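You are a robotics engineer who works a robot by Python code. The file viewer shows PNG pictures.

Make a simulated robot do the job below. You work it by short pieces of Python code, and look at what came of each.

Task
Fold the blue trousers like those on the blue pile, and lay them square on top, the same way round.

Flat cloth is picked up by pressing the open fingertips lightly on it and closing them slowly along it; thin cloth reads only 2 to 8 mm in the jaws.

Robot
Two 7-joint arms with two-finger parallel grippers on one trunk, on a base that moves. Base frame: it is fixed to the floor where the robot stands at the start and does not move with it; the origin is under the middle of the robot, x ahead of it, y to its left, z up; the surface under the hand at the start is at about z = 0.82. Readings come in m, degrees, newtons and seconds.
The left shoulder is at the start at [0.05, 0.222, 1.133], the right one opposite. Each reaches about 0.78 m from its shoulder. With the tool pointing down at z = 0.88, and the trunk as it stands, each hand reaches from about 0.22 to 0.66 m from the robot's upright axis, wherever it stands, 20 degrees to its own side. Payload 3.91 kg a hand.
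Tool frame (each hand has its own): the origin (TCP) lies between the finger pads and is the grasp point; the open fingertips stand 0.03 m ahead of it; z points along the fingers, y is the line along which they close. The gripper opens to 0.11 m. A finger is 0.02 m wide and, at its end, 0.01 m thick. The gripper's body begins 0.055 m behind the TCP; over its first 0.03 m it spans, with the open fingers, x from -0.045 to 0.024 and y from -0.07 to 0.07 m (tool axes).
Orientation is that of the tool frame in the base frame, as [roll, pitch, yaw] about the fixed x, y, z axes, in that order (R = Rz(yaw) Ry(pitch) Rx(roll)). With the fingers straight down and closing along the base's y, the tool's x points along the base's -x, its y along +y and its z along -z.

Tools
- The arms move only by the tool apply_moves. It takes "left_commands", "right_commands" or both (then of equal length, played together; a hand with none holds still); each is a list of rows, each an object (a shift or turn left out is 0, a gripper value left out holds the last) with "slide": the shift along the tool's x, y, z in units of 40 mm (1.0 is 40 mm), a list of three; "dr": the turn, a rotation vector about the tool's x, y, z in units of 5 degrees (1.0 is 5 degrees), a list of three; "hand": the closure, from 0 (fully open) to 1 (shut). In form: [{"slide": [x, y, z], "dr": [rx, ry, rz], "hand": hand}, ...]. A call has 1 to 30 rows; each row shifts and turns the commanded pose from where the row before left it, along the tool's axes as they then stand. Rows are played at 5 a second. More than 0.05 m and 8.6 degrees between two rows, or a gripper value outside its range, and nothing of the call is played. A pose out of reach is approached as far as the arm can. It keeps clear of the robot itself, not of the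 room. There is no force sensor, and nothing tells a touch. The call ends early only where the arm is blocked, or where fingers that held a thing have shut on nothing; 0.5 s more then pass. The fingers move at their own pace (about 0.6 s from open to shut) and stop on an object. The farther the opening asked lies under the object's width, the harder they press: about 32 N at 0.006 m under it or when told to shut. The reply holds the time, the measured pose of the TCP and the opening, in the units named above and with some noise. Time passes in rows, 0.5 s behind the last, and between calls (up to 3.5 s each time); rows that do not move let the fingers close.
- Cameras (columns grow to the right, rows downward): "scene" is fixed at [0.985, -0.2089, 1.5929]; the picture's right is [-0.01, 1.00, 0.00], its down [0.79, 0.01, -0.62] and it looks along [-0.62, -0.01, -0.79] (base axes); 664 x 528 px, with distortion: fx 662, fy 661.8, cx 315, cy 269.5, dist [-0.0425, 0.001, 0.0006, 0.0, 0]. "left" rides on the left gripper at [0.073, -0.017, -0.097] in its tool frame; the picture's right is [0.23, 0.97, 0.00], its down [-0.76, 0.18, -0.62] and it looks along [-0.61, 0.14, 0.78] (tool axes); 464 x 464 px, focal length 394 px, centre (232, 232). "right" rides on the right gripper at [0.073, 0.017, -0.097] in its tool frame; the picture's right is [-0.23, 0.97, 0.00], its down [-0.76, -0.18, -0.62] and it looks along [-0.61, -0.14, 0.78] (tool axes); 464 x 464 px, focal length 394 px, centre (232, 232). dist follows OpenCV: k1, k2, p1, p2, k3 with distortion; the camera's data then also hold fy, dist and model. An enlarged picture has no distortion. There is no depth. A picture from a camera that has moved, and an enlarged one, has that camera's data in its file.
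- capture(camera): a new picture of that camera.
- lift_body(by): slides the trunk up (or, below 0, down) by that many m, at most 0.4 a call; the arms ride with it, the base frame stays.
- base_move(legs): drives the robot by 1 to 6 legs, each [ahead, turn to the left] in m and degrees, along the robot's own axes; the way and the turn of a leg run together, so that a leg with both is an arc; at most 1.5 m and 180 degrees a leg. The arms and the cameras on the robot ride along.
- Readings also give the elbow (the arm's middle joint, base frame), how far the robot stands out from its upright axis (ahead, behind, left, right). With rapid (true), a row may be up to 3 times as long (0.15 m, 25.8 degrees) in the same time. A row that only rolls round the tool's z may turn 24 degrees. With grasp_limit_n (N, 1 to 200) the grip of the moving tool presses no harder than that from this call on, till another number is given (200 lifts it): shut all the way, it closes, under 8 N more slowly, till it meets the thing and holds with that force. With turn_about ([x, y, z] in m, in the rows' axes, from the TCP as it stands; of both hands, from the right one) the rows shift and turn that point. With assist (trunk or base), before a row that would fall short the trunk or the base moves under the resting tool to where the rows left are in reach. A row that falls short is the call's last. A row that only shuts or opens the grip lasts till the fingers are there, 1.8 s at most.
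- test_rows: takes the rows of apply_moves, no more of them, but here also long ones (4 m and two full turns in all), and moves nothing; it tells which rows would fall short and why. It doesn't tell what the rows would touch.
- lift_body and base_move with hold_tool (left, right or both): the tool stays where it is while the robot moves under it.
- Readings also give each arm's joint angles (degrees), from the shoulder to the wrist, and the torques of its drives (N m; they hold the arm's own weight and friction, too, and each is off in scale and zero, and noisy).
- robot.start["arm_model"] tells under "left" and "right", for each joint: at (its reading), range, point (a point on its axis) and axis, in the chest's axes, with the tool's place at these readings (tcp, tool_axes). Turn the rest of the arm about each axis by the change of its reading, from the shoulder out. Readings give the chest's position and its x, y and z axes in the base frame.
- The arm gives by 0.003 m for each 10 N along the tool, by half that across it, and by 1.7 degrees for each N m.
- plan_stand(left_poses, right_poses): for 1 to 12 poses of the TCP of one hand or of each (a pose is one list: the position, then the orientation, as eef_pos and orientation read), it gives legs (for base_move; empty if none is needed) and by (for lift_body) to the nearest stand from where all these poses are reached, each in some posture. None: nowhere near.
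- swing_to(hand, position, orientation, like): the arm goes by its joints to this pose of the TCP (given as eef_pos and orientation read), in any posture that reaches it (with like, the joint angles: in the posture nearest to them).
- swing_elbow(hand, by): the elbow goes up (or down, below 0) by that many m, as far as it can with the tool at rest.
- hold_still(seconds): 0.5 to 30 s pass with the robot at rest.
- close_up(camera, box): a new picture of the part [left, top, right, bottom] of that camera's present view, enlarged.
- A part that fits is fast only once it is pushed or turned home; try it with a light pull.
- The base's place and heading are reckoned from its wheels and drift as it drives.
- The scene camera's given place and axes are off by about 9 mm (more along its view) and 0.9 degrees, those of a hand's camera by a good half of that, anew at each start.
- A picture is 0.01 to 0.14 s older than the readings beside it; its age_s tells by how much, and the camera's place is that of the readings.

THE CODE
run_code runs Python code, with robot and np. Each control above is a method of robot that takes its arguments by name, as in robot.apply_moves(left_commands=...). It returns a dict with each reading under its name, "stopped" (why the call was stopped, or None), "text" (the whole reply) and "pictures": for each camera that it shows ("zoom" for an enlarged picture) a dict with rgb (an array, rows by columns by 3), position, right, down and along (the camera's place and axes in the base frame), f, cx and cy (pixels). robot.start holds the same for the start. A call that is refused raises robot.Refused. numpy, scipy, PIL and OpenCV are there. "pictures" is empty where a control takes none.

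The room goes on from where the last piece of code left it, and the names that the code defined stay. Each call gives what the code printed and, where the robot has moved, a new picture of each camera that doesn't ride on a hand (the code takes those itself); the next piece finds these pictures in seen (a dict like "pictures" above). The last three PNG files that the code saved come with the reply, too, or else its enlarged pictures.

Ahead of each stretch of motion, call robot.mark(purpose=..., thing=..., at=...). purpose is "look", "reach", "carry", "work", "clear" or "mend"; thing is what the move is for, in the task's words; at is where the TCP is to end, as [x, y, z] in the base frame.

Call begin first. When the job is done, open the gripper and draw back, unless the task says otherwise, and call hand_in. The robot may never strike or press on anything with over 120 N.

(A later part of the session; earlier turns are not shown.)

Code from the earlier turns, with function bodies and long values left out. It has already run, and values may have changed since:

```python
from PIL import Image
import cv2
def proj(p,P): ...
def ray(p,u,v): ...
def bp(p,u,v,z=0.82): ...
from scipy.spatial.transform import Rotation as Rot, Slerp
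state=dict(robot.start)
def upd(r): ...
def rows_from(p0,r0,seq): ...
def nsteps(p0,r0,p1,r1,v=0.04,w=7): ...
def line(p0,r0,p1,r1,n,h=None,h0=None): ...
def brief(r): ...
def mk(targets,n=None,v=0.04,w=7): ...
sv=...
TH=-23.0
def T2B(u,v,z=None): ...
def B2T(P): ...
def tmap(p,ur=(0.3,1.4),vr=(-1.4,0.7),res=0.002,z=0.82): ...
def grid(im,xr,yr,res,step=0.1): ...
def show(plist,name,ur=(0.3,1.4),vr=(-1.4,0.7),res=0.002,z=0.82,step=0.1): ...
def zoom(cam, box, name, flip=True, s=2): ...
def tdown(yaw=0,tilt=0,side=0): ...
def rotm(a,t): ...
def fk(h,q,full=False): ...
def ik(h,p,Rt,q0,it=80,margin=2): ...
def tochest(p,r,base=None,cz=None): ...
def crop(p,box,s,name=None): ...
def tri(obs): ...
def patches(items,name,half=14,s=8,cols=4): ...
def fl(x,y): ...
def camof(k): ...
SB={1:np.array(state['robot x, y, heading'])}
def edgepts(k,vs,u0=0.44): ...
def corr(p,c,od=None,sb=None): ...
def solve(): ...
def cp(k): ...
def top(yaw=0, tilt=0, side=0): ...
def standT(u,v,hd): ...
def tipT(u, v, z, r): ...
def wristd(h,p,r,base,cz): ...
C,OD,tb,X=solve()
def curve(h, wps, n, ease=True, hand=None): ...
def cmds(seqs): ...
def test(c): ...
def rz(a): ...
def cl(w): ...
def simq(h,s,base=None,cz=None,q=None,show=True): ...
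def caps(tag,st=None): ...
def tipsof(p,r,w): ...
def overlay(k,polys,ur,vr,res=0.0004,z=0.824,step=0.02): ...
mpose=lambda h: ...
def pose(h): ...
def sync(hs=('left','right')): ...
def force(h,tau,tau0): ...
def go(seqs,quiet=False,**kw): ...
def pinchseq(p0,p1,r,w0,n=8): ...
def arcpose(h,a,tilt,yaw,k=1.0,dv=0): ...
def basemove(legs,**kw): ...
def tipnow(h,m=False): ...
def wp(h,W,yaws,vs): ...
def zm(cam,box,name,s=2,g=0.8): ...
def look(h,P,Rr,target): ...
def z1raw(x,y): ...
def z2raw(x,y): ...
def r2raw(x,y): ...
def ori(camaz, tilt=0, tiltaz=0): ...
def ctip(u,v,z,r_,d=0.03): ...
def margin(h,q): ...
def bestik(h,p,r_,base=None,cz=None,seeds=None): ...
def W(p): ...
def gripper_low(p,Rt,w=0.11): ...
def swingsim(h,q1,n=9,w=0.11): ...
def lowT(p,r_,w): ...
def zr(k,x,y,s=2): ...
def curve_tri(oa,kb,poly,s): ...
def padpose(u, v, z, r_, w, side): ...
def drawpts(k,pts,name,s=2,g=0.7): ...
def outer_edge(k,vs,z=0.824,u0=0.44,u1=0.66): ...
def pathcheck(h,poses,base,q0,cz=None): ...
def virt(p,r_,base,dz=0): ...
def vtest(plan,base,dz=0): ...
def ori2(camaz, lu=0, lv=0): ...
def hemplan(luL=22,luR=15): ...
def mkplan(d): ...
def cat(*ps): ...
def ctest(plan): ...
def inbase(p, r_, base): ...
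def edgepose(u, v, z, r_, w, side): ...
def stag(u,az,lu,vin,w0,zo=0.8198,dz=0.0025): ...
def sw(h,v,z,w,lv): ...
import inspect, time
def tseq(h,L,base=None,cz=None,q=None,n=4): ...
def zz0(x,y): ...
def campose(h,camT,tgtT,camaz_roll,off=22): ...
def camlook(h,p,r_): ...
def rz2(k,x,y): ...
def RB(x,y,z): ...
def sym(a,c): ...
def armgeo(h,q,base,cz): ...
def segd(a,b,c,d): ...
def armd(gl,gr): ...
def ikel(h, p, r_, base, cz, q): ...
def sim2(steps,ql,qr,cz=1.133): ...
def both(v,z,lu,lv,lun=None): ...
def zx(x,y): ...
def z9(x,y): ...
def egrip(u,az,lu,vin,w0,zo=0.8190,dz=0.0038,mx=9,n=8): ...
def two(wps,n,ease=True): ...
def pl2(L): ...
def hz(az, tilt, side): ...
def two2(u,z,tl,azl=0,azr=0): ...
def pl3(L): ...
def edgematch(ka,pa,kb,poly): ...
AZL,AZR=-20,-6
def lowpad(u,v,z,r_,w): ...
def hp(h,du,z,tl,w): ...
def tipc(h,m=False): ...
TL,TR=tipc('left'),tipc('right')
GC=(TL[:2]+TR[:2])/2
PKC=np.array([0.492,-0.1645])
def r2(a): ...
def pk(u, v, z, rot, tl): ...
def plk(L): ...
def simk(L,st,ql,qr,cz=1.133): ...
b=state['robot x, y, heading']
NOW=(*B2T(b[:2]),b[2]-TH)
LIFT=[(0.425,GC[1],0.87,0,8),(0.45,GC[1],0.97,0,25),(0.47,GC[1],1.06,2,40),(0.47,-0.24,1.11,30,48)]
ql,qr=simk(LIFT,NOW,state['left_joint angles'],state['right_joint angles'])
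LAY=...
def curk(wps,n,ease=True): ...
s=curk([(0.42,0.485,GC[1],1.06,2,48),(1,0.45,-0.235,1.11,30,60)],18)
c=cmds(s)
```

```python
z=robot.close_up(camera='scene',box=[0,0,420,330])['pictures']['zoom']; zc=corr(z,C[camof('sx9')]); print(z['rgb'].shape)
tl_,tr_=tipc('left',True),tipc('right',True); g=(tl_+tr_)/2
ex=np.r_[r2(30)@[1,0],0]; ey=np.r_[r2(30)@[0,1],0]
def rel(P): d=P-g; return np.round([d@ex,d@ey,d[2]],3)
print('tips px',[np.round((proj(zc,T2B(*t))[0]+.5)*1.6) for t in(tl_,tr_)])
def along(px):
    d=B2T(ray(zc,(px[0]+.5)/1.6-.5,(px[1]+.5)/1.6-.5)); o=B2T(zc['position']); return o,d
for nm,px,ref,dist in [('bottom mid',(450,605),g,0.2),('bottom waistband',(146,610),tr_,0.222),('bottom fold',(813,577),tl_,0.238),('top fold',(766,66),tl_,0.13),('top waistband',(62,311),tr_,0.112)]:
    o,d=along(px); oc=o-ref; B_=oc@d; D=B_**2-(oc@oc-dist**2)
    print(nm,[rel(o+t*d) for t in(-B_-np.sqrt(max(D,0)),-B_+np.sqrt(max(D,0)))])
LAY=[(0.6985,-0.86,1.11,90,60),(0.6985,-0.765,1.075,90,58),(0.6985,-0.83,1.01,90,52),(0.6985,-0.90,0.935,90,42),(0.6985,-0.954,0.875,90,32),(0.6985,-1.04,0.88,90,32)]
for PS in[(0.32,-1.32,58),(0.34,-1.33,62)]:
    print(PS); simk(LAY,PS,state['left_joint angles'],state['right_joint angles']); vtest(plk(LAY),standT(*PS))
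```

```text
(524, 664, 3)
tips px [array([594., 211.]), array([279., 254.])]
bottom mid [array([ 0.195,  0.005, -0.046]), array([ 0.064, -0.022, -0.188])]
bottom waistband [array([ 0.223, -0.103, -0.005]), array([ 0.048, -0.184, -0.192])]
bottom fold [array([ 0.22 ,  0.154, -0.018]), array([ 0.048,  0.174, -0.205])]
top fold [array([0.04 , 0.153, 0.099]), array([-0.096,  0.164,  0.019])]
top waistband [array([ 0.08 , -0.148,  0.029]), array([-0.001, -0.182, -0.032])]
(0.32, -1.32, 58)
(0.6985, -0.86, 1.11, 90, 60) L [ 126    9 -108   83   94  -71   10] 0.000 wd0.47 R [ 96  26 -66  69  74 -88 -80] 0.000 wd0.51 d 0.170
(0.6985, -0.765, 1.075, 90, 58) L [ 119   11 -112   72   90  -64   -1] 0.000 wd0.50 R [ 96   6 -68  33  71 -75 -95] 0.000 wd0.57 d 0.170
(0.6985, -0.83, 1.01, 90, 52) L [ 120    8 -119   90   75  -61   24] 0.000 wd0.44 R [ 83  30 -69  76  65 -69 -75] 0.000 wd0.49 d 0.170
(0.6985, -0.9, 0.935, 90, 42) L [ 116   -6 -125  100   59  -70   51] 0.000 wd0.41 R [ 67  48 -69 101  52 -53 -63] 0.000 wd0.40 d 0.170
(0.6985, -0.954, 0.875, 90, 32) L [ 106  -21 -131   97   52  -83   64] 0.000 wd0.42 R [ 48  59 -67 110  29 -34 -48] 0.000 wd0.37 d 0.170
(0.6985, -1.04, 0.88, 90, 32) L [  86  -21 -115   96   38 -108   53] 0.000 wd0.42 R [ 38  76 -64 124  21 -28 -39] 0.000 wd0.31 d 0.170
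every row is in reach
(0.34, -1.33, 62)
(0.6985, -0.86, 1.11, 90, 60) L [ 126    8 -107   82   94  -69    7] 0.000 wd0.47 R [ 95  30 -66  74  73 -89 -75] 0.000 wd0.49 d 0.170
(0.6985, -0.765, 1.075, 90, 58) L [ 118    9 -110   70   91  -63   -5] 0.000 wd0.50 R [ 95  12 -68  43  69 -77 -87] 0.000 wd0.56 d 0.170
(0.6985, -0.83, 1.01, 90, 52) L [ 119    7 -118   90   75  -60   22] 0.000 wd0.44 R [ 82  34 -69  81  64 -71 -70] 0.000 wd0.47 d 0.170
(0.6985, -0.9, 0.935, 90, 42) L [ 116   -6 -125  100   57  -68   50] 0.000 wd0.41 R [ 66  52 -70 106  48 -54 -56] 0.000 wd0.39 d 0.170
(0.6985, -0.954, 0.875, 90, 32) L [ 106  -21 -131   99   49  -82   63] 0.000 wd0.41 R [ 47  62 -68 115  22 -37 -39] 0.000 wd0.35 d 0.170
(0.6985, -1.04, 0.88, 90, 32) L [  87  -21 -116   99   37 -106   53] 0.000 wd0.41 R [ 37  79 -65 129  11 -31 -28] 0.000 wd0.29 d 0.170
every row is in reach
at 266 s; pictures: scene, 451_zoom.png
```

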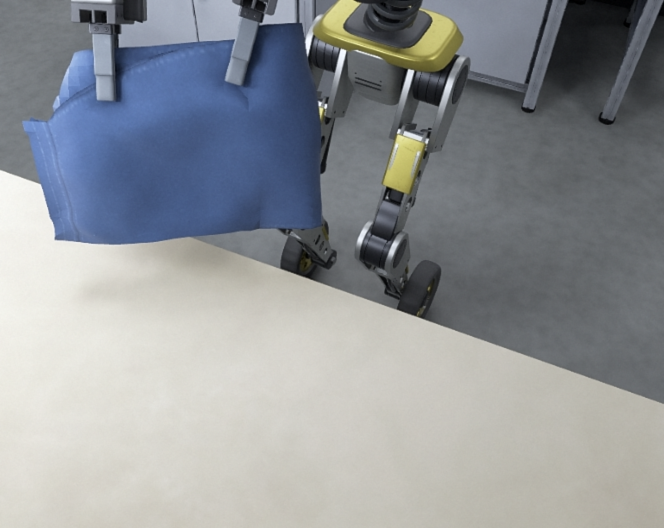

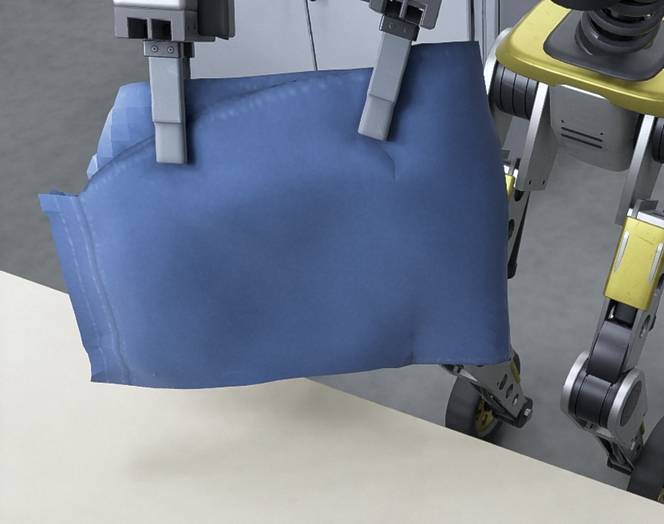

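```python
print(state['stands out'])
PS=(0.31,-1.36,57); Q=np.array(PS[:2])-0.27*np.array([np.cos(np.radians(57)),np.sin(np.radians(57))])
b=state['robot x, y, heading']; d=B2T(b[:2])-Q; hd=np.degrees(np.arctan2(d[1],d[0])); print(Q,hd,np.linalg.norm(d))
robot.mark(purpose='carry',thing='folded blue trousers',at=T2B(0.772,-0.975,0.89).tolist())
r=basemove([[0,float(hd-(b[2]-TH))],[-float(np.linalg.norm(d)),0],[0,float(57-hd)]]); print(r['text'][:120] if r['stopped'] else '')
print(tipc('left'),tipc('right'))
caps('q0')
```

```text
[0.65, 0.29, 0.38, 0.35]
[ 0.16294746 -1.58644105] 102.14160624265936 1.423583503135428
Traceback (most recent call last):
  File "code137", line 6, in <module>
    r=basemove([[0,float(hd-(b[2]-TH))],[-float(np.linalg.norm(d)),0],[0,float(57-hd)]]); print(r['text'][:120] if r['stopped'] else '')
  File "code27", line 3, in basemove
    r=upd(robot.base_move(legs=legs,**kw)); brief(r); sync(); b=r['robot x, y, heading']; print('standT',B2T(b[:2]),b[2]-TH); SB[max(SB)+1]=np.array(b); OD[max(SB)]=OD[max(SB)-1].copy(); return r
          ~~~~~~~~~~~~~~~^^^^^^^^^^^^^^^^
Refused: the controller broke the call off; the robot may have moved
at 279 s; pictures: scene
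```

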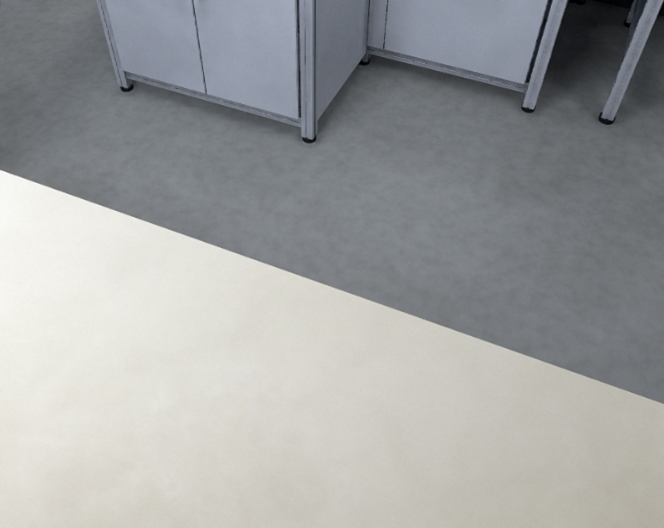

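```python
r=robot.capture(camera='left'); print(r['text'][:1500]); print([k for k in r if k not in('pictures','text')])
pl_=r['pictures']['left']; sv(pl_,'l.png',flip=False); print(B2T(pl_['position']))
r=robot.capture(camera='right'); pr_=r['pictures']['right']; sv(pr_,'r.png',flip=False); print(B2T(pr_['position']))
```

```text
taken
['stopped', 'taken']
[ 0.03705386 -1.17090301  1.1888    ]
[ 0.30087368 -0.98982562  1.21      ]
at 284 s; pictures: l.png, r.png
```

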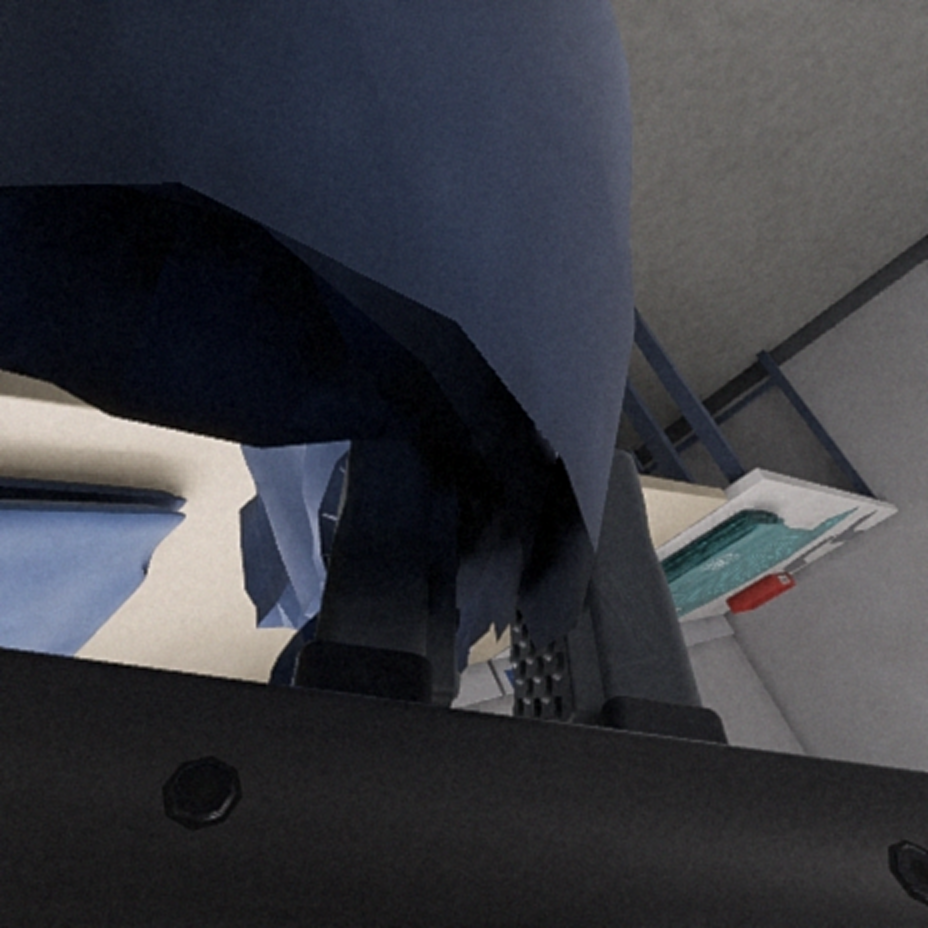

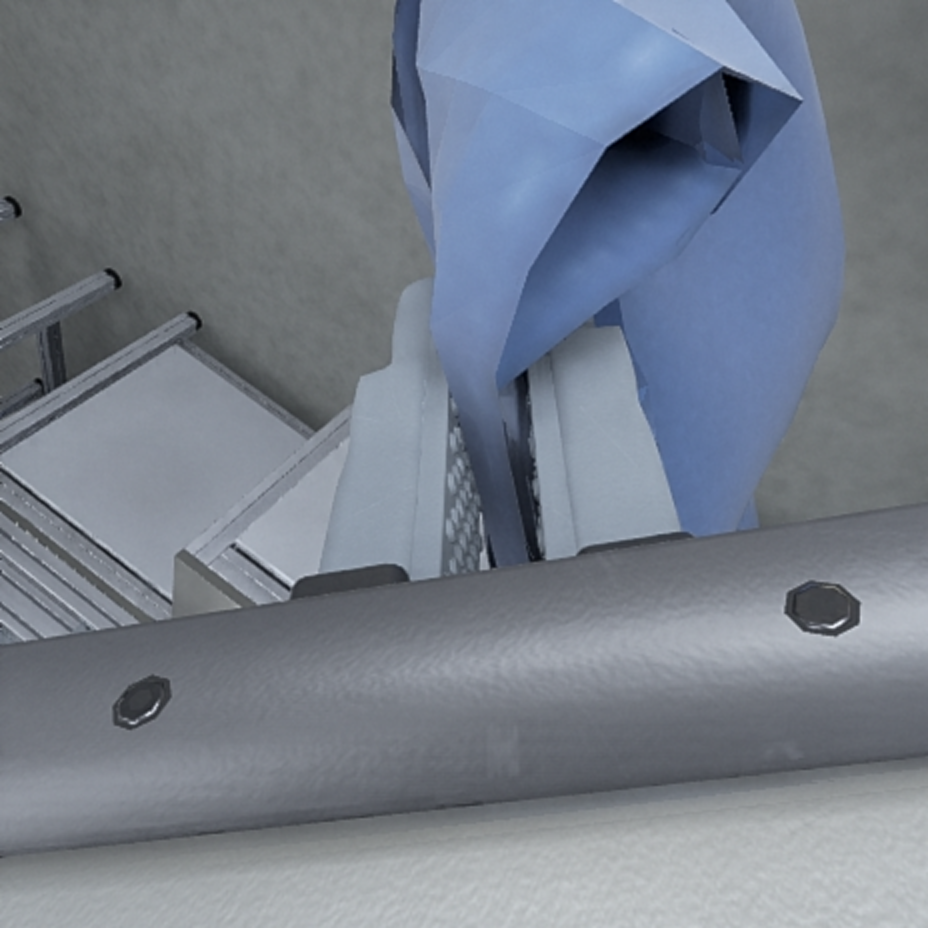

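```python
t0=time.time(); r=upd(robot.hold_still(seconds=0.5)); print(time.time()-t0); brief(r); sync()
b=r['robot x, y, heading']; print('standT',B2T(b[:2]),b[2]-TH); SB[max(SB)+1]=np.array(b); OD[max(SB)]=np.zeros(3)
print(tipc('left'),tipc('right')); print(r['text'][-500:])
caps('q0')
```

```text
13.357932806015015
t 285.1 stopped None
left [-0.3378, -1.0224, 1.1382] [148.9, 16.7, -176.1] 0.0104 q [127.9, 21.9, -109.1, 92.3, 92.5, -71.4, 8.6]
right [-0.1886, -0.9805, 1.1297] [-150.4, -4.4, 11.6] 0.0097 q [96.9, 14.0, -66.8, 60.5, 72.5, -87.0, -78.8]
base [-0.461, -1.5456, 69.5] out [0.65, 0.29, 0.38, 0.35] chest [-0.4626, -1.5418, 1.1323] trunk [-0.374, 0.108]
standT [ 0.17956129 -1.60285935] 92.5
[ 0.08810904 -1.0559541   1.11359544] [ 0.20273747 -0.96291308  1.10369203]
-0.9805, 1.1297]
right_orientation: [-150.4, -4.4, 11.6]
right_width: 0.0097
right_joint angles: [96.9, 14.0, -66.8, 60.5, 72.5, -87.0, -78.8]
right_joint torques: [14.76, 1.18, 7.15, 0.5, -0.6, 0.8, -0.16]
right_elbow: [-0.085, -1.32, 1.175]
trunk travel left (down, up): [-0.374, 0.108]
robot x, y, heading: [-0.461, -1.5456, 69.5]
stands out: [0.65, 0.29, 0.38, 0.35]
chest position: [-0.4626, -1.5418, 1.1323]
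chest axes: [[0.3481, 0.9375, -0.0004], [-0.9375, 0.3481, 0.0], [0.0001, 0.0004, 1.0]]
at 285 s; pictures: scene, l.png, r.png
```

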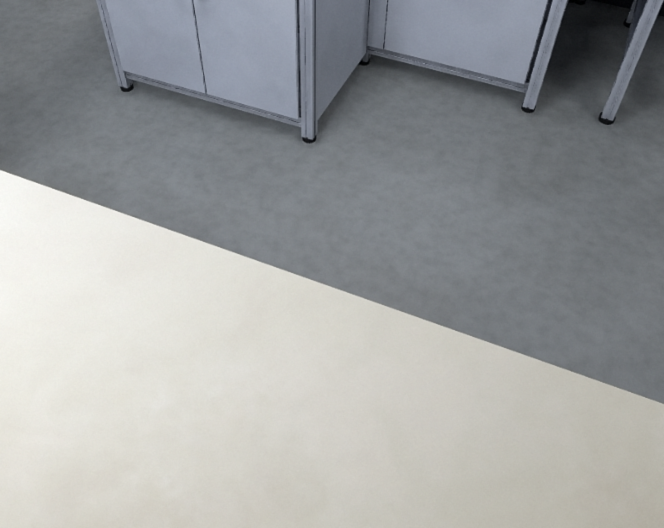

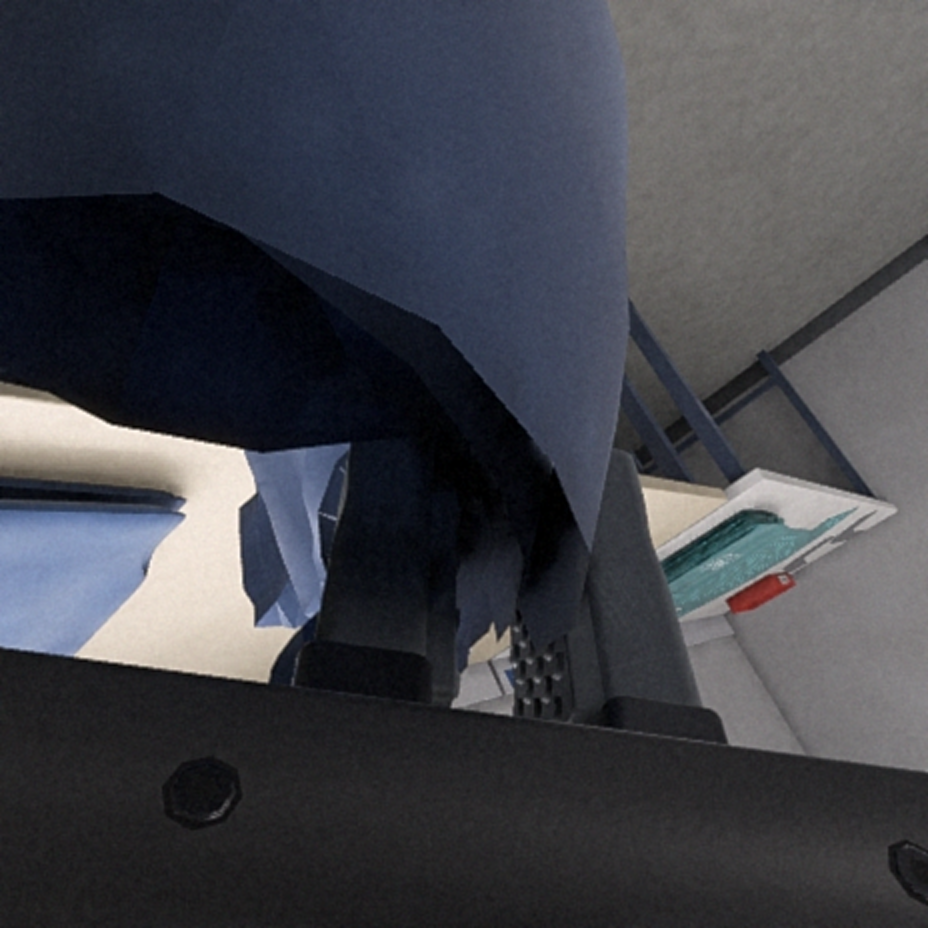

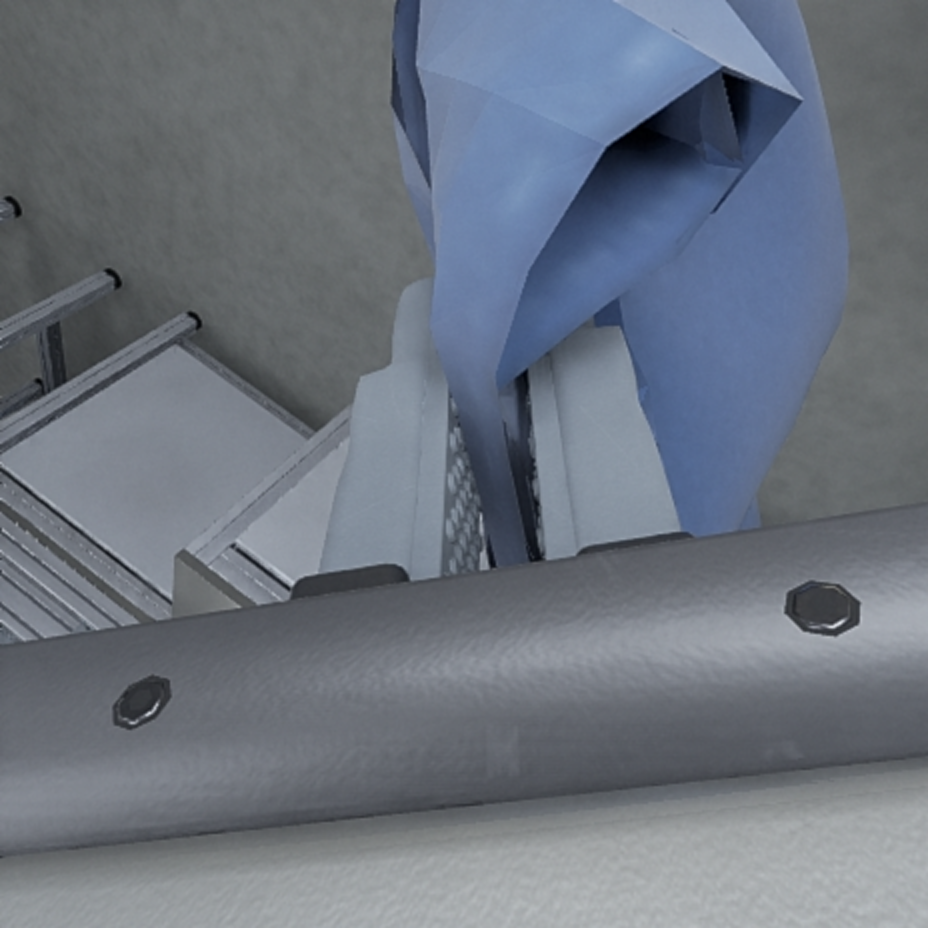

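```python
robot.mark(purpose='carry',thing='folded blue trousers',at=T2B(0.772,-0.975,0.89).tolist())
t0=time.time(); r=basemove([[0,float(59-(b[2]-TH))]]); print(time.time()-t0)
print(tipc('left'),tipc('right'))
caps('q1')
z=zm('right',[150,40,330,220],'z1.png',s=2,g=0.6)
```

```text
t 287.9 stopped None
left [-0.0677, -1.1825, 1.1385] [148.9, 16.7, 150.0] 0.0104 q [128.0, 21.9, -109.0, 92.4, 92.4, -71.5, 9.0]
right [0.0787, -1.2309, 1.1293] [-150.1, -4.7, -22.6] 0.0096 q [96.7, 14.2, -66.8, 61.3, 72.1, -86.7, -78.4]
base [-0.4609, -1.5389, 35.7] out [0.65, 0.29, 0.38, 0.35] chest [-0.4624, -1.5419, 1.1323] trunk [-0.374, 0.108]
standT [ 0.17703545 -1.5966529 ] 58.7
53.87967371940613
[ 0.40893657 -1.1004686   1.11389544] [ 0.55542119 -1.08732974  1.10338055]
at 290 s; pictures: scene, l.png, r.png, z1.png
```

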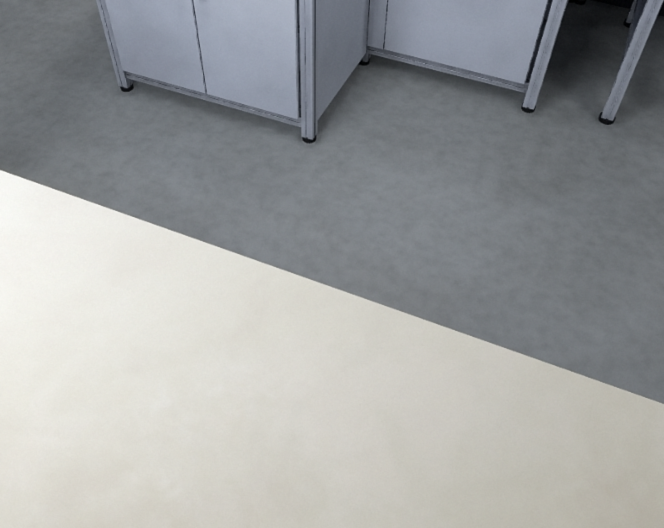

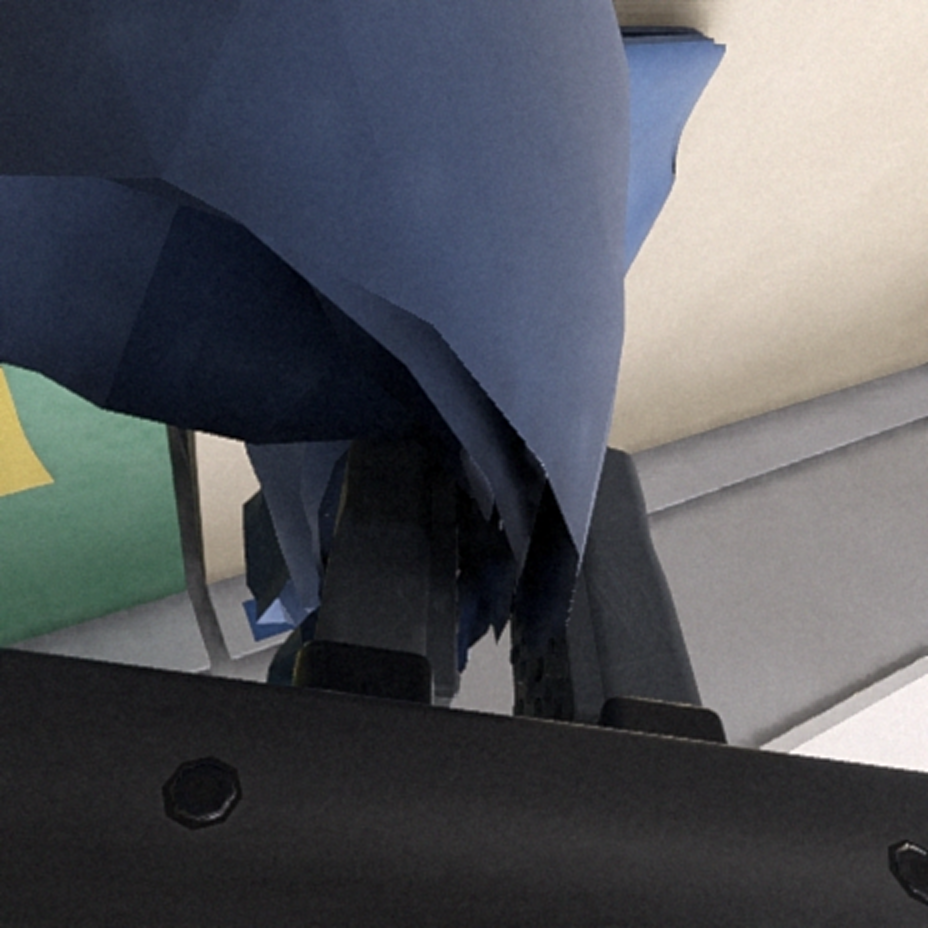

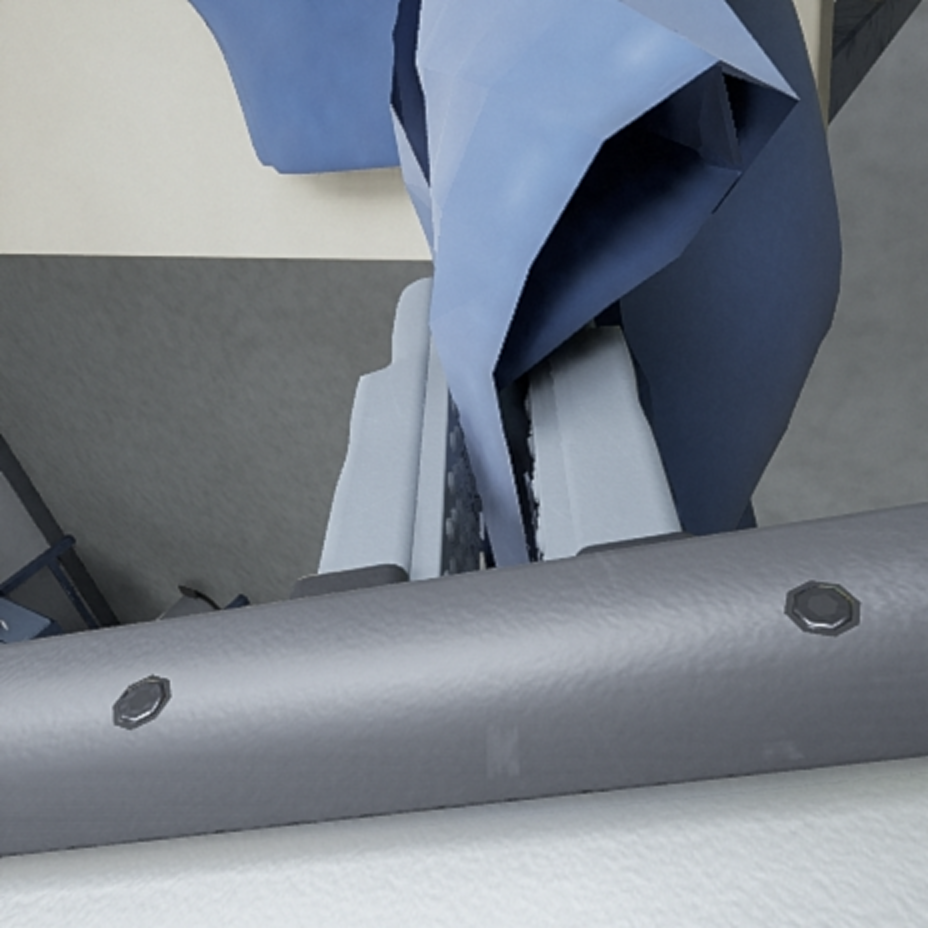

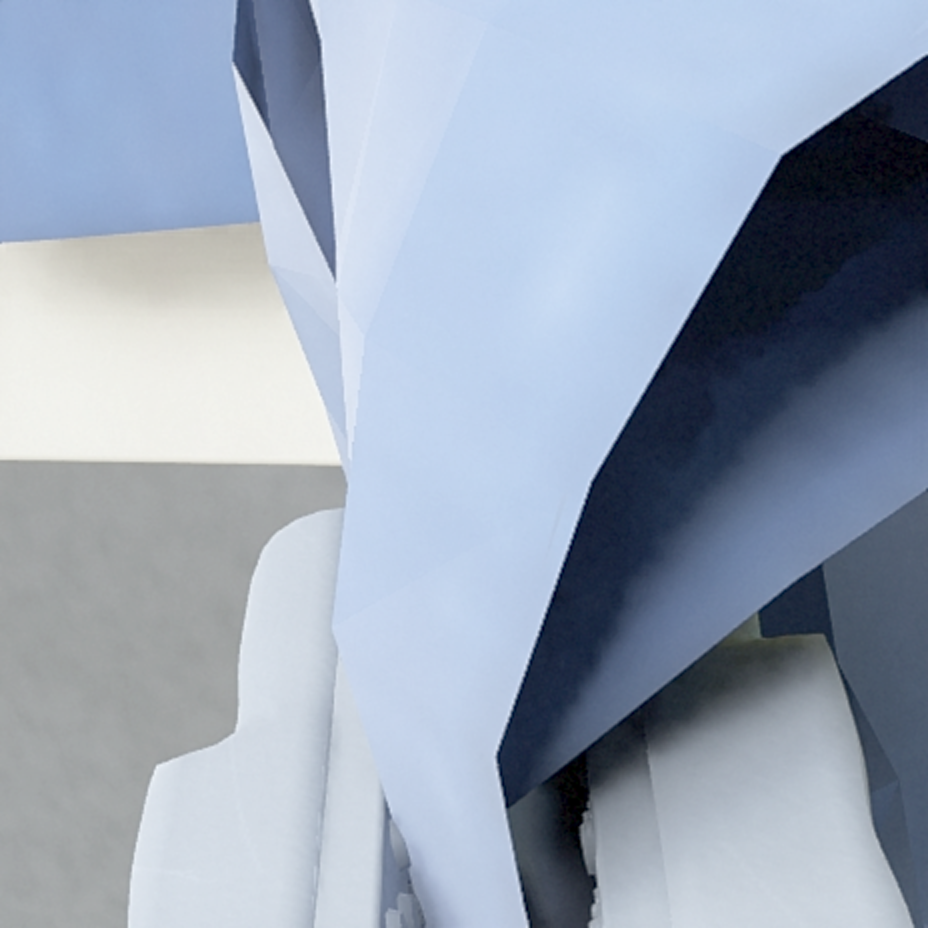

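```python
for px in[(0,255),(215,257.5),(425,260.5),(821,5),(819,90)]: print('R',px,np.round(B2T(bp(*zr('rq1',*px),0.8205)),4))
for px in[(197,435),(206,583),(635,452),(928,365),(212,580)]: print('L',px,np.round(B2T(bp(*zr('lq1',*px),0.8205)),4))
for a in[(725,46),(715,42)]:
  for b_ in[(262,163),(278,173)]:
    X,e=tri([zr('lq1',*a),zr('rq1',*b_)]); print(a,b_,np.round(B2T(X),4),e)
ims=[]
for L in([cp('r2'),cp('r3')],[cp('lq1')],[cp('rq1')]):
    m=None
    for p in L:
        im,ok=tmap(p,(0.40,0.92),(-1.12,-0.68),0.001,0.857)
        if m is None: m=im
        else: m[ok]=im[ok]
    ims.append(grid(m,(0.40,0.92),(-1.12,-0.68),0.001,0.05))
Image.fromarray(np.hstack(ims)).save('m.png')
```

```text
R (0, 255) [ 0.4273 -0.3234  0.8205]
R (215, 257.5) [ 0.436  -0.6485  0.8205]
R (425, 260.5) [ 0.441  -0.8533  0.8205]
R (821, 5) [ 0.5604 -1.0854  0.8205]
R (819, 90) [ 0.5276 -1.0868  0.8205]
L (197, 435) [ 0.8593 -1.0745  0.8205]
L (206, 583) [ 1.1561 -1.0693  0.8205]
L (635, 452) [ 1.1434 -0.4638  0.8205]
L (928, 365) [1.14   0.2108 0.8205]
L (212, 580) [ 1.1528 -1.0627  0.8205]
(725, 46) (262, 163) [ 0.5149 -0.7664  0.8519] [array([-0.7, -0.3]), array([-0.6,  0.2])]
(725, 46) (278, 173) [ 0.5094 -0.78    0.8587] [array([-3.4, -1.2]), array([-3.1,  1.2])]
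(715, 42) (262, 163) [ 0.5152 -0.7685  0.8495] [array([1.8, 0.7]), array([ 1.8, -0.7])]
(715, 42) (278, 173) [ 0.5097 -0.7817  0.8561] [array([-0.9, -0.3]), array([-0.8,  0.3])]
at 290 s; pictures: m.png
```

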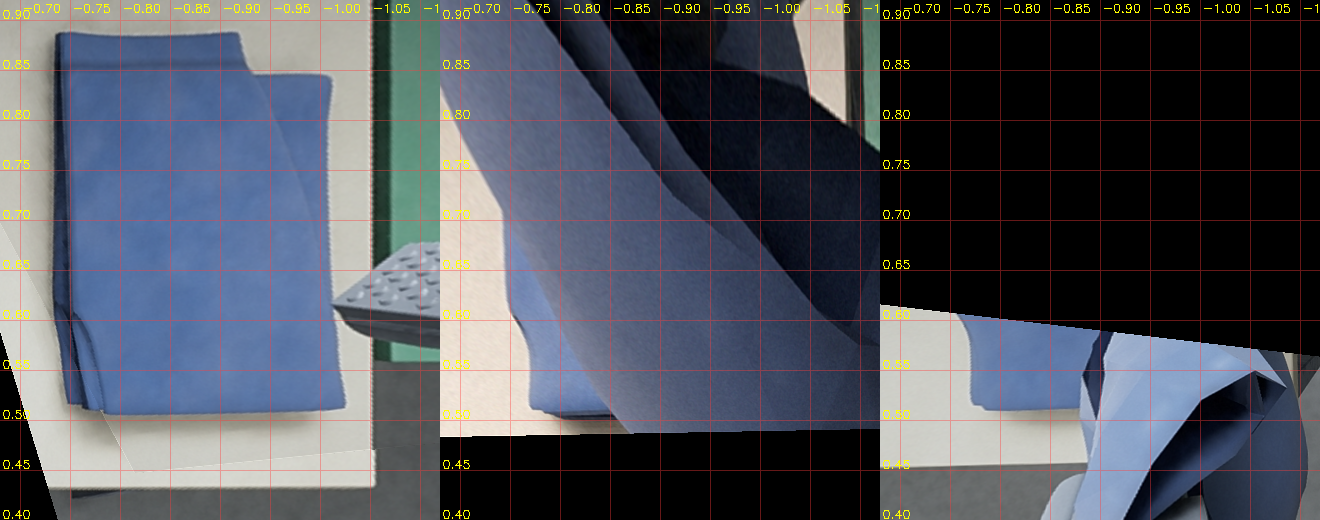

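```python
robot.mark(purpose='carry',thing='folded blue trousers',at=T2B(0.775,-0.97,0.89).tolist())
t0=time.time(); r=basemove([[0.27,0]]); print(time.time()-t0)
print(tipc('left'),tipc('right'))
caps('q2')
```

```text
t 292.5 stopped None
left [0.1566, -1.0171, 1.1374] [149.0, 16.7, 150.4] 0.0104 q [127.9, 21.9, -109.0, 92.3, 92.4, -71.5, 8.9]
right [0.3033, -1.0648, 1.1283] [-150.2, -4.6, -22.3] 0.0096 q [96.8, 14.2, -66.8, 61.2, 72.1, -86.8, -78.5]
base [-0.2384, -1.3837, 35.9] out [0.65, 0.29, 0.38, 0.35] chest [-0.2361, -1.379, 1.1323] trunk [-0.374, 0.108]
standT [ 0.32120631 -1.36685287] 58.9
52.781136989593506
[ 0.55068011 -0.86055757  1.11276958] [ 0.69714514 -0.8467112   1.10235089]
at 294 s; pictures: scene, l.png, r.png
```

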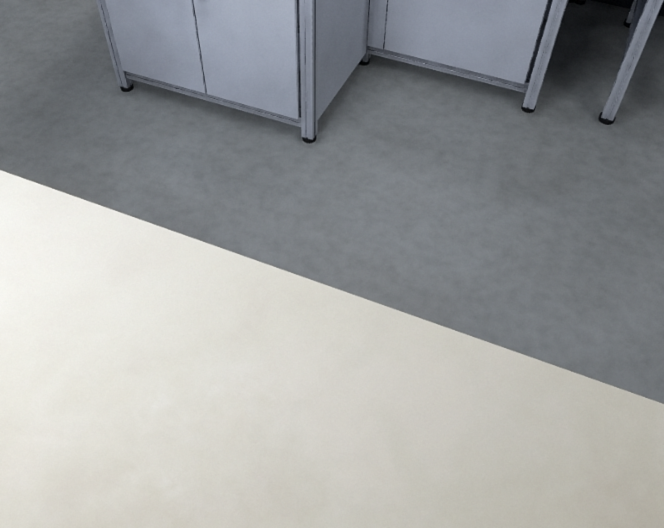

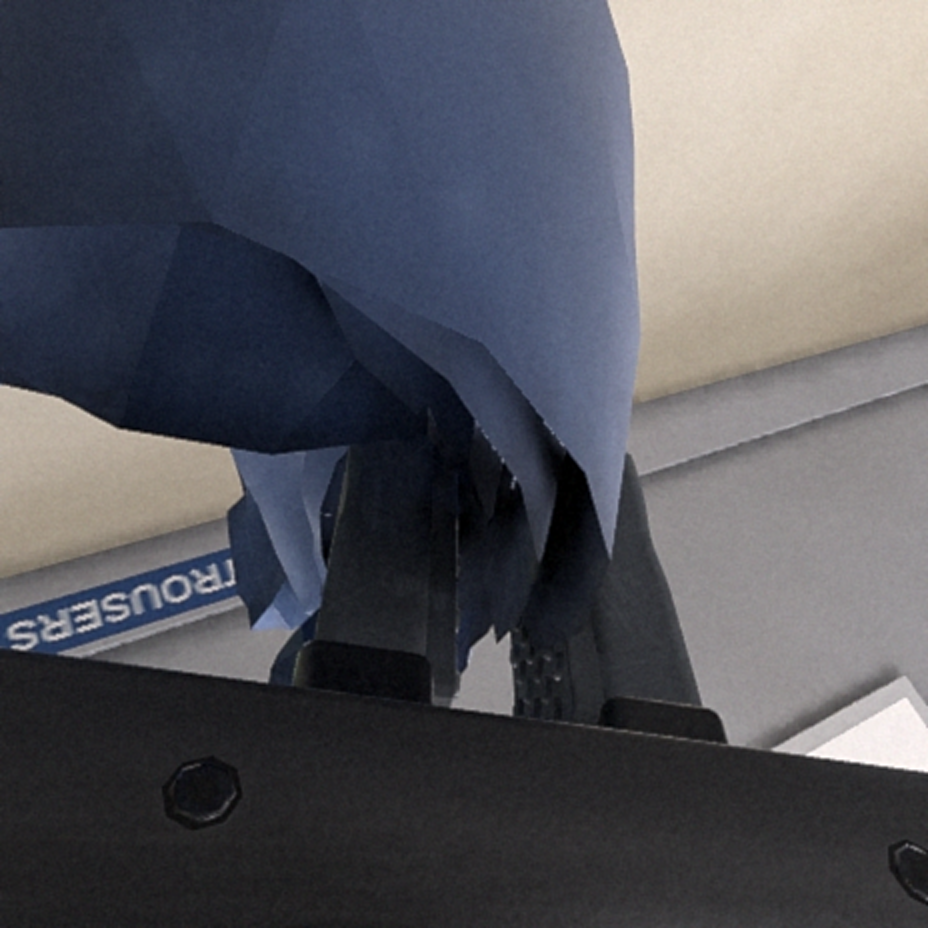

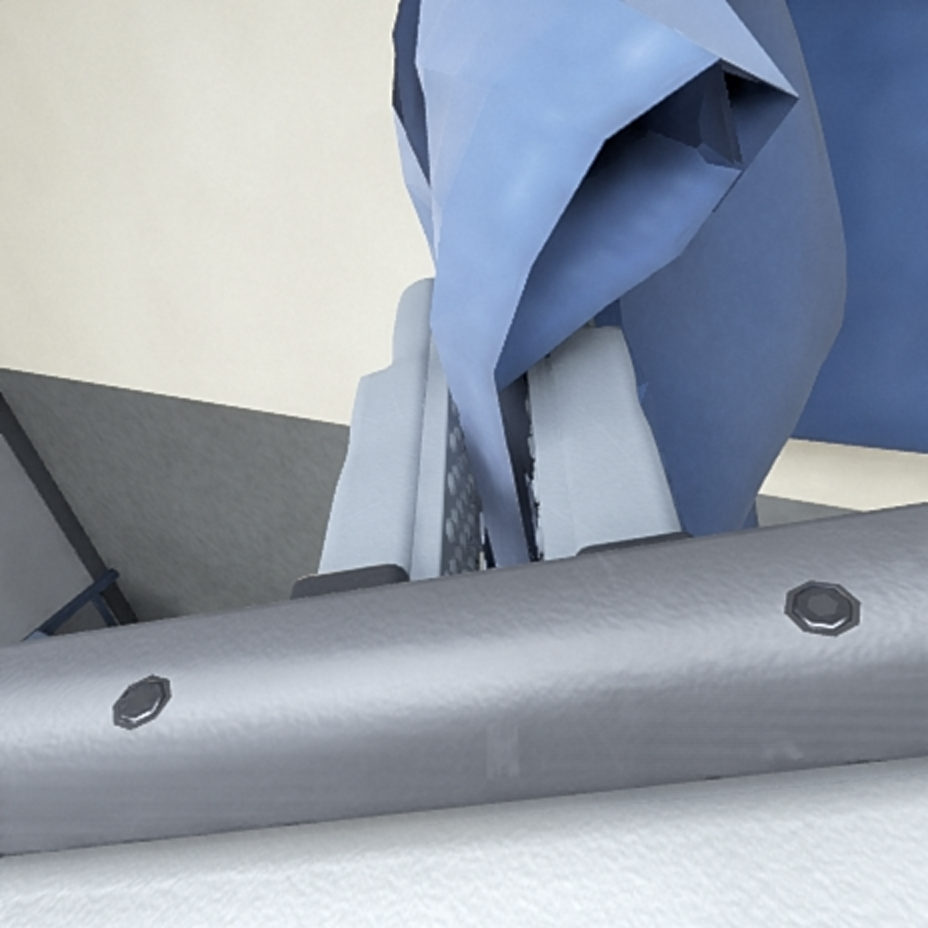

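```python
for px in[(0,368),(170,396),(345,425),(765,495),(855,510)]: print('edge',px,np.round(B2T(bp(*zr('rq2',*px),0.8205)),4))
for px in[(795,439),(927,452)]: print('fold',px,np.round(B2T(bp(*zr('rq2',*px),0.853)),4))
for px in[(0,578),(222,520),(640,402),(927,325)]: print('back',px,np.round(B2T(bp(*zr('lq2',*px),0.8205)),4))
def wall(p,u0,rot,vr=(-1.15,-0.65),zr_=(0.80,0.95),res=0.0005):
    vs=vr[1]-res*np.arange(int((vr[1]-vr[0])/res)); zs=zr_[1]-res*np.arange(int((zr_[1]-zr_[0])/res))
    Z,V=np.meshgrid(zs,vs,indexing='ij'); U=u0-np.tan(np.radians(rot))*(V+0.88); X,Y=T2B(U,V)
    uv,zz=proj(p,np.stack([X,Y,Z],-1)); im=cv2.remap(p['rgb'],uv[...,0].astype(np.float32),uv[...,1].astype(np.float32),cv2.INTER_CUBIC)
    return grid(im,zr_,vr,res,0.05)
Image.fromarray(np.vstack([wall(cp('r3'),1.147,0),wall(cp('r13'),1.147,0),wall(cp('lq1'),1.15,1.5),wall(cp('lq2'),1.15,1.5)])).save('m.png')
```

```text
edge (0, 368) [0.4166 0.0543 0.8205]
edge (170, 396) [ 0.4255 -0.2662  0.8205]
edge (345, 425) [ 0.4316 -0.4949  0.8205]
edge (765, 495) [ 0.4404 -0.8329  0.8205]
edge (855, 510) [ 0.4417 -0.8828  0.8205]
fold (795, 439) [ 0.507  -0.8539  0.853 ]
fold (927, 452) [ 0.5108 -0.9135  0.853 ]
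back (0, 578) [ 1.1573 -1.0045  0.8205]
back (222, 520) [ 1.1582 -0.8119  0.8205]
back (640, 402) [ 1.137  -0.2942  0.8205]
back (927, 325) [1.127  0.2764 0.8205]
at 294 s; pictures: m.png
```

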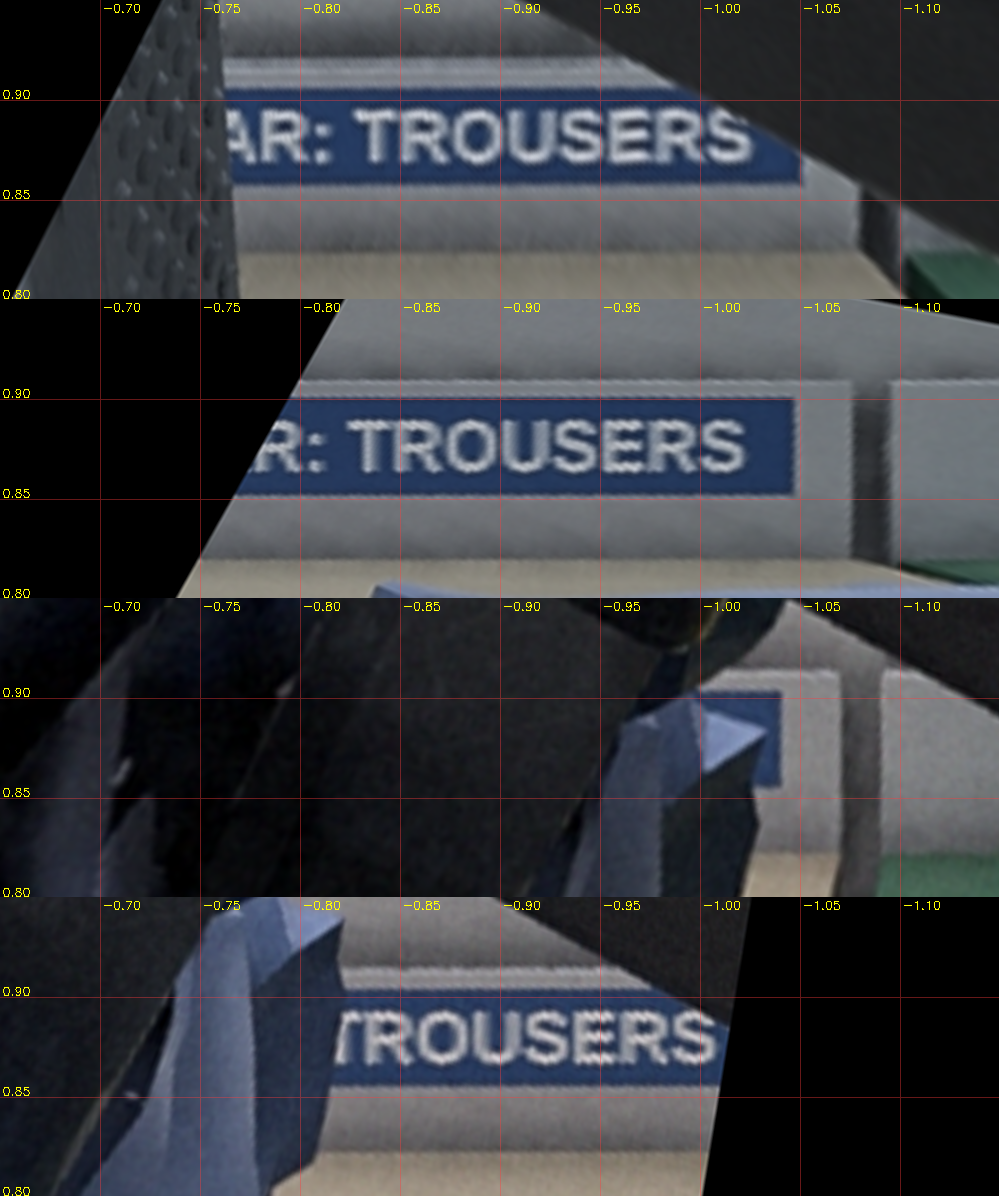

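```python
ROT=91.5; GT=np.array([0.7044,-0.9437]); fw=np.array([np.cos(np.radians(ROT)),np.sin(np.radians(ROT))]); LL=0.203
def lay(d,z,tl,off=0.0): q=GT+(LL-d+off)*fw; return (q[0],q[1],z,ROT,tl)
LAY=[lay(0.05,1.078,60,0.003),lay(0.062,1.056,59,0.003),lay(0.10,1.033,55,0.003),lay(0.145,0.996,48,0.002),lay(0.178,0.951,41,0.001),lay(0.196,0.908,36),lay(0.203,0.875,32),lay(0.29,0.88,32)]
ctest(plk(LAY))
s=curk([(0.75,*lay(0.05,1.085,60,0.003)),(1,*lay(0.052,1.068,60,0.003))],13)
c=cmds(s)
if test(c):
    robot.mark(purpose='carry',thing='folded blue trousers',at=pk(*LAY[-2])['right'][0].tolist())
    r=go(s); print(r['left_joint angles'],r['right_joint angles'])
    caps('q3')
```

```text
right hand would fall short: row 1 (row 1: the arm is stretched; short by 0.013 m and 0.0 degrees; another posture of the arm reaches the last pose; with assist the robot looks for a place from which the rows are in reach)
left_commands 13 max step 0.016 m 0.3 deg
right_commands 13 max step 0.015 m 0.3 deg
right hand would fall short: row 7, 8 (row 7: the arm is stretched; short by 0.011 m and 0.0 degrees; the last pose is in reach with the trunk moved by 0.05 m; with assist the robot looks for a place from which the rows are in reach)
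at 296 s; pictures: scene
```

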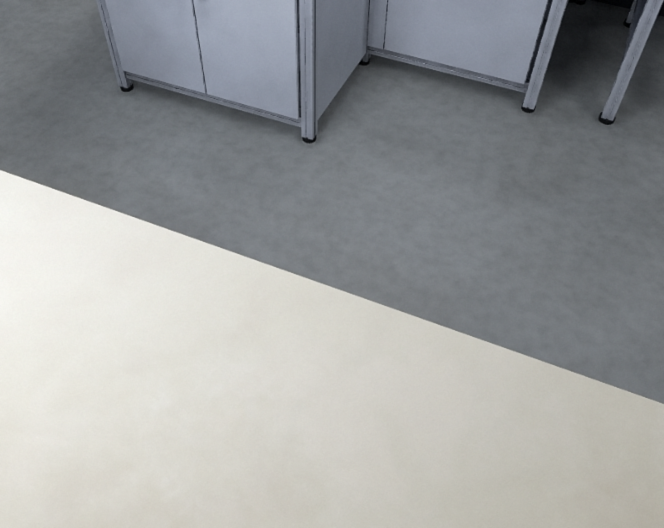

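```python
LAY=[lay(0.063,1.085,53,0.003),lay(0.066,1.062,52,0.003),lay(0.10,1.033,50,0.003),lay(0.145,0.996,46,0.002),lay(0.178,0.951,41,0.001),lay(0.196,0.908,36),lay(0.203,0.875,32),lay(0.29,0.88,32)]
ok=ctest(plk(LAY)); simk(LAY,(*B2T(state['robot x, y, heading'][:2]),state['robot x, y, heading'][2]-TH),state['left_joint angles'],state['right_joint angles'])
s=curk([(0.75,*lay(0.063,1.085,53,0.003)),(1,*lay(0.064,1.066,52,0.003))],13)
c=cmds(s)
if ok and test(c):
    robot.mark(purpose='carry',thing='folded blue trousers',at=pk(*LAY[-2])['right'][0].tolist())
    r=go(s); print(r['left_joint angles'],r['right_joint angles'])
    caps('q3')
```

```text
every row is in reach
(np.float64(0.7006566963919741), np.float64(-0.8007490025284953), 1.085, 91.5, 53) L [ 119    9 -112   71   85  -64    1] 0.000 wd0.50 R [ 95   9 -66  37  70 -72 -94] 0.000 wd0.57 d 0.170
(np.float64(0.7007352272368979), np.float64(-0.803747974503422), 1.062, 91.5, 52) L [ 118    9 -114   74   82  -62    6] 0.000 wd0.49 R [ 92  12 -66  44  69 -69 -91] 0.000 wd0.56 d 0.170
(np.float64(0.7016252434793655), np.float64(-0.8377363235525909), 1.033, 91.5, 50) L [ 118    7 -117   83   76  -62   17] 0.000 wd0.47 R [ 85  23 -67  64  66 -68 -82] 0.000 wd0.52 d 0.170
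(np.float64(0.7028293831015276), np.float64(-0.8837205605014665), 0.996, 91.5, 46) L [ 118    2 -120   92   68  -65   33] 0.000 wd0.44 R [ 77  36 -67  83  62 -62 -74] 0.000 wd0.46 d 0.170
(np.float64(0.7037193993439953), np.float64(-0.9177089095506354), 0.951, 91.5, 41) L [ 115   -5 -124   95   60  -69   46] 0.000 wd0.42 R [ 68  45 -67  95  55 -53 -68] 0.000 wd0.43 d 0.170
(np.float64(0.704216761361845), np.float64(-0.936702398725171), 0.908, 91.5, 36) L [ 110  -12 -129   95   53  -74   54] 0.000 wd0.43 R [ 59  49 -67  99  45 -42 -63] 0.000 wd0.41 d 0.170
(np.float64(0.7044), np.float64(-0.9437), 0.875, 91.5, 32) L [ 105  -17 -134   92   49  -77   59] 0.000 wd0.44 R [ 52  50 -67  99  36 -34 -58] 0.000 wd0.41 d 0.170
(np.float64(0.706677394502785), np.float64(-1.0306701872728734), 0.88, 91.5, 32) L [  97  -21 -123   94   47  -94   57] 0.000 wd0.43 R [ 43  66 -63 115  32 -30 -51] 0.000 wd0.35 d 0.170
left_commands 13 max step 0.014 m 1.0 deg
right_commands 13 max step 0.014 m 1.0 deg
every row is in reach
left tcpT [ 0.6163 -0.8261  1.093 ] err mm [-0.7 -1.5  0.6] ang [-0.1  0.  -0.3] w 0.0104 tau [15.71, 1.36, 5.53, -4.09, -0.67, -0.05, -0.11]
right tcpT [ 0.7708 -0.816   1.0863] err mm [-1.1 -1.   0.9] ang [-0.   0.   0.2] w 0.0096 tau [15.68, 1.93, 5.83, 2.08, -0.53, 1.26, 0.11]
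[118.2, 9.4, -113.3, 74.8, 81.8, -63.2, 5.4] [91.6, 12.4, -65.2, 44.7, 68.3, -70.5, -91.0]
at 301 s; pictures: scene, l.png, r.png
```

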